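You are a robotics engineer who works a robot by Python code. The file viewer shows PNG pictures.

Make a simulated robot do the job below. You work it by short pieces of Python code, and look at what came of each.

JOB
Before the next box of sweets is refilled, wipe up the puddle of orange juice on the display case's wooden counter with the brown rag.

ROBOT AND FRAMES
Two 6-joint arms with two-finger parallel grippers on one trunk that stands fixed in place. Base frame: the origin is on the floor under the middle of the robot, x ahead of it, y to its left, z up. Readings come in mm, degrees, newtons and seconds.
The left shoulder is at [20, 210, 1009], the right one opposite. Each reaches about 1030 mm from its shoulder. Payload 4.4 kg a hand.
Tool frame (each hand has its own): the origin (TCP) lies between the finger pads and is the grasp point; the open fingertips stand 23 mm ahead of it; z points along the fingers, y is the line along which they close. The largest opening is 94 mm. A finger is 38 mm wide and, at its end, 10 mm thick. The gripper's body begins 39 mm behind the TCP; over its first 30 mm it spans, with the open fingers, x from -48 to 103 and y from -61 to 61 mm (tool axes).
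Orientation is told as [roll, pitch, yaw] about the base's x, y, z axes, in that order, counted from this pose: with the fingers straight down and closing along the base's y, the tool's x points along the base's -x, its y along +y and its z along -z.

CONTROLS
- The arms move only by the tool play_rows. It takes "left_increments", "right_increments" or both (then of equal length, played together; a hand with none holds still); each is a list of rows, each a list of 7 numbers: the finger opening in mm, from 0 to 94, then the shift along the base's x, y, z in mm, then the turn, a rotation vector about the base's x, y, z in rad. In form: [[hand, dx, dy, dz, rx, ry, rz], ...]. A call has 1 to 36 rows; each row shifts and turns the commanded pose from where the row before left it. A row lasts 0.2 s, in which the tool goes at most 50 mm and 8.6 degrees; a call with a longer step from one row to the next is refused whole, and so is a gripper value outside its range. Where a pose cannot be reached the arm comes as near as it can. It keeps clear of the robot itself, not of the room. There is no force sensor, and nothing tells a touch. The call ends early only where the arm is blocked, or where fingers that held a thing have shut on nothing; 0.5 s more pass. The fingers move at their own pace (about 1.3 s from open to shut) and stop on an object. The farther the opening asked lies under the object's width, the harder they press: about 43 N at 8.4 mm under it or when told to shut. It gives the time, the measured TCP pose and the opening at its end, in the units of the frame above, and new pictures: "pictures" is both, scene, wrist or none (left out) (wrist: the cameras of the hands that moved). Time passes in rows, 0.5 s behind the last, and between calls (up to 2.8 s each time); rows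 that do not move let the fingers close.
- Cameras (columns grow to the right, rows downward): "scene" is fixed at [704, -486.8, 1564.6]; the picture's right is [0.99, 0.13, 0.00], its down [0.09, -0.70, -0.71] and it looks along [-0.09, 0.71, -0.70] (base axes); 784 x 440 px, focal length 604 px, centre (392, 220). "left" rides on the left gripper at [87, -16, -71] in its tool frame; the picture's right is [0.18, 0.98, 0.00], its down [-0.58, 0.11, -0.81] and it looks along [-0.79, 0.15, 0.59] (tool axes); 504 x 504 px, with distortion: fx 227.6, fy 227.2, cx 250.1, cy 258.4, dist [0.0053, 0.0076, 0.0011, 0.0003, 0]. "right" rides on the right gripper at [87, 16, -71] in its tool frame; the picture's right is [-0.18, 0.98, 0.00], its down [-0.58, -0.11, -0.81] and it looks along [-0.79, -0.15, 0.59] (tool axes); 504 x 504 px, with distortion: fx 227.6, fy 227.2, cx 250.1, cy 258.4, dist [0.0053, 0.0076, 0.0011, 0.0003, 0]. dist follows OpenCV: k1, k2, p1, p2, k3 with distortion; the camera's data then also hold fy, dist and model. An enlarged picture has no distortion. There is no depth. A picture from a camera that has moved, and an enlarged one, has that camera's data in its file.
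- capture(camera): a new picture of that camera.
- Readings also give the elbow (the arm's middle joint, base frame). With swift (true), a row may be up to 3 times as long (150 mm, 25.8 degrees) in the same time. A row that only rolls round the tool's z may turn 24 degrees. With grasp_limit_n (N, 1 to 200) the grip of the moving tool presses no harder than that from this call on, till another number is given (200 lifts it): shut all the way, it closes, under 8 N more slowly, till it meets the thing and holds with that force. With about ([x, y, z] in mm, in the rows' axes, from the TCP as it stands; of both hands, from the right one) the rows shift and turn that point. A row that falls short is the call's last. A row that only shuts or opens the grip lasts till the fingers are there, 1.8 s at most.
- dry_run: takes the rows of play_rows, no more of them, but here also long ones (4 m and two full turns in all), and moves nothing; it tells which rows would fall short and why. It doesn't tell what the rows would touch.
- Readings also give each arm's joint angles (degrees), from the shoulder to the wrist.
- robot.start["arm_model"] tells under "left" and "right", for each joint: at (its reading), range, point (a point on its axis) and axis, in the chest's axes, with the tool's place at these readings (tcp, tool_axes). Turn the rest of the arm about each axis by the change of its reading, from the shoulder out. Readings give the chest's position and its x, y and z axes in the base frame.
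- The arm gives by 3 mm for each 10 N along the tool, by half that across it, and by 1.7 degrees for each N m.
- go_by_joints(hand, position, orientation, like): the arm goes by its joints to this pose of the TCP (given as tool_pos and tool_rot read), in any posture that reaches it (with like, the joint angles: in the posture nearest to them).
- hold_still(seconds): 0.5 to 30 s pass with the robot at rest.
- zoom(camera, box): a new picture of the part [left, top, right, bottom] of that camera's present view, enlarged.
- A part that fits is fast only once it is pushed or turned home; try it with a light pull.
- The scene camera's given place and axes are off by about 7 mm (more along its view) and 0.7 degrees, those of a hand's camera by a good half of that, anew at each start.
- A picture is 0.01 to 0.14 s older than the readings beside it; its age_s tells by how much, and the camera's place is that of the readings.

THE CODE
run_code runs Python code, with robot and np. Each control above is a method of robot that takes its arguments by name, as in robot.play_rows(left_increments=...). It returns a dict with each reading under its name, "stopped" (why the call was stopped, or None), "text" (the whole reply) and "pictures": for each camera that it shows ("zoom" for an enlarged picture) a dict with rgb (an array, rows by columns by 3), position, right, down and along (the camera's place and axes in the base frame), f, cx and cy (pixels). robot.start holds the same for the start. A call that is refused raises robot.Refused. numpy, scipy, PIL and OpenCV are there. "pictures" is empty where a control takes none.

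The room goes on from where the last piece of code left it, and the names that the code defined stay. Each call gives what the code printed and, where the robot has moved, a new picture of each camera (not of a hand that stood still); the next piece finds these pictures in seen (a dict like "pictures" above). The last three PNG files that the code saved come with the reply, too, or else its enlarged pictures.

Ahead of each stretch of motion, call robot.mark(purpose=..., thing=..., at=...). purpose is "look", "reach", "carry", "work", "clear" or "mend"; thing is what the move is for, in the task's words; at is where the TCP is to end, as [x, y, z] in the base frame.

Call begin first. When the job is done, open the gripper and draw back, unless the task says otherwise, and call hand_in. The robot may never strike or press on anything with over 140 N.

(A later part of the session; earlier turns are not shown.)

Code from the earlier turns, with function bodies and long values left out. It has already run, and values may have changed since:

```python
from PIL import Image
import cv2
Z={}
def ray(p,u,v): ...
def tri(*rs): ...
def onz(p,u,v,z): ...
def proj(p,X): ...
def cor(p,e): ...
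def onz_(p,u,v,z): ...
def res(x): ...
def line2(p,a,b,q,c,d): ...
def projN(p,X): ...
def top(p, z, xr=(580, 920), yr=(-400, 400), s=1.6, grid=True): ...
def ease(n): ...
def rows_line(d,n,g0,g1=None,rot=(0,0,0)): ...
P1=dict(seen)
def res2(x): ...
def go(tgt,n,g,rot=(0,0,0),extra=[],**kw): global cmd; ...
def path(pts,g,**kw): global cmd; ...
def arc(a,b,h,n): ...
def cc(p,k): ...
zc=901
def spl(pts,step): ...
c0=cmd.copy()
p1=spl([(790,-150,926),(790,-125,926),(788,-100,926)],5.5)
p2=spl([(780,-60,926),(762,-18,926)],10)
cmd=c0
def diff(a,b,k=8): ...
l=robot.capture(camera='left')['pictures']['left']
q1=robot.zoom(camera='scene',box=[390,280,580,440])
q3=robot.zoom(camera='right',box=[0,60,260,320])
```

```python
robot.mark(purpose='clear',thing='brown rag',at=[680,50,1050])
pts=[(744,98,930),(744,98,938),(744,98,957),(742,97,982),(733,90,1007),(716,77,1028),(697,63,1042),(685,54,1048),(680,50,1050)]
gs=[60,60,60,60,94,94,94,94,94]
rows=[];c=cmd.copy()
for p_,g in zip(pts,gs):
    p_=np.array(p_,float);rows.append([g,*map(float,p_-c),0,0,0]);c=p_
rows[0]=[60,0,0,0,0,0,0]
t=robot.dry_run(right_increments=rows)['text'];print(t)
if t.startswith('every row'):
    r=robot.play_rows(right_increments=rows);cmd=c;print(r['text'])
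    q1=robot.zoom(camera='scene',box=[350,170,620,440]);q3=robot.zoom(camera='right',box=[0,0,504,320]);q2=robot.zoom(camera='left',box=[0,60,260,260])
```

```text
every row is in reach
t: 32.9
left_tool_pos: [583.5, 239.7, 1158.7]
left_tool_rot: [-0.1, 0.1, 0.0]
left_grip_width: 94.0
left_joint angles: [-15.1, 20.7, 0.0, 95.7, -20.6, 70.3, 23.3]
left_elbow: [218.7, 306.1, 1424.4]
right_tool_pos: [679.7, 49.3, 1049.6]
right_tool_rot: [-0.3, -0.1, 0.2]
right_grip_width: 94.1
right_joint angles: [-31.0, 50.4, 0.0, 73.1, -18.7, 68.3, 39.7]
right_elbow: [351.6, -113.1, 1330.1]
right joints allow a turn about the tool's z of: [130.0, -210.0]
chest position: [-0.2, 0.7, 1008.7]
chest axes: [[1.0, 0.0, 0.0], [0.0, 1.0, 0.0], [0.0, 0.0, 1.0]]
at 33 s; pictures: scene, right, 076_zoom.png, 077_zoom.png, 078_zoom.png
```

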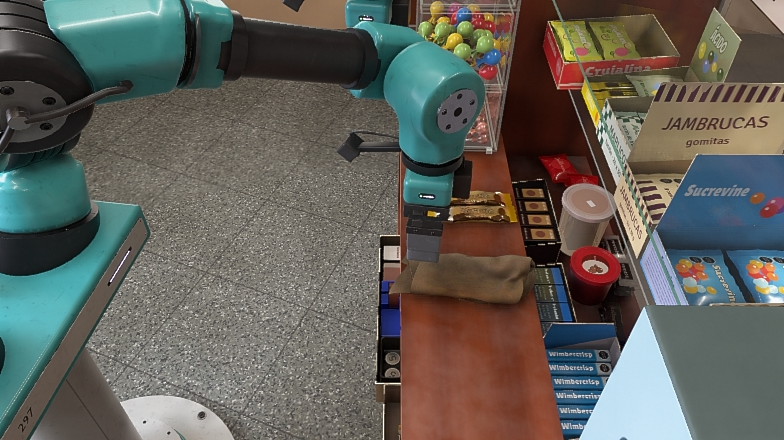

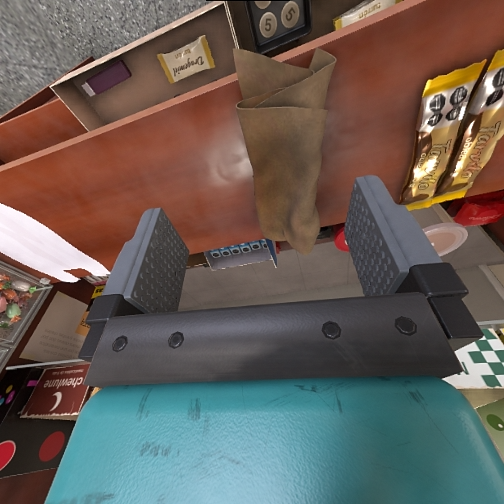

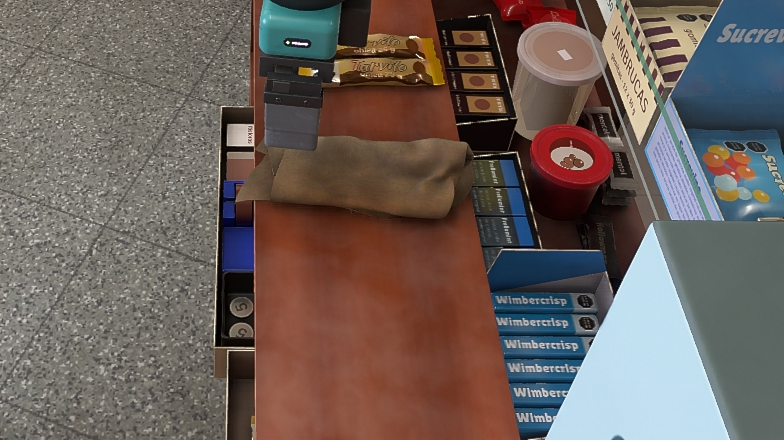

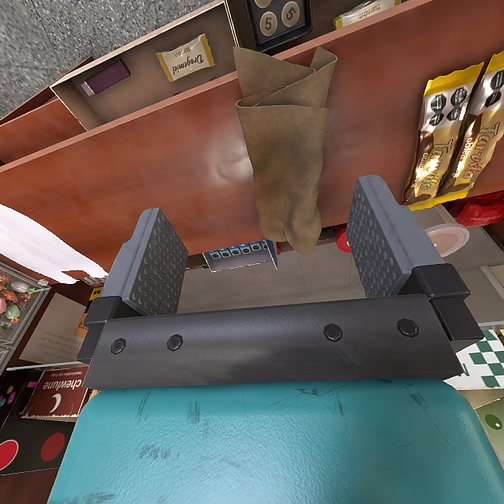

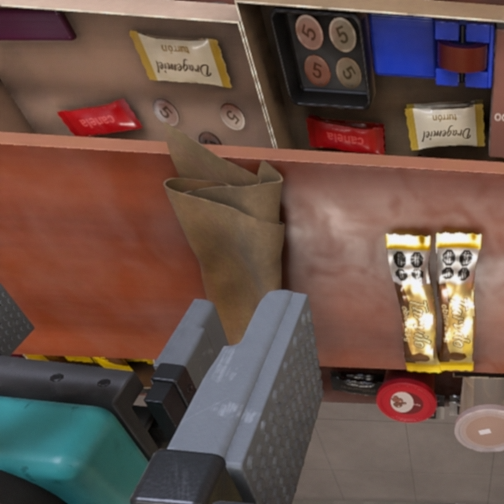

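Request:
hand_in()

```text
Handed in.
```

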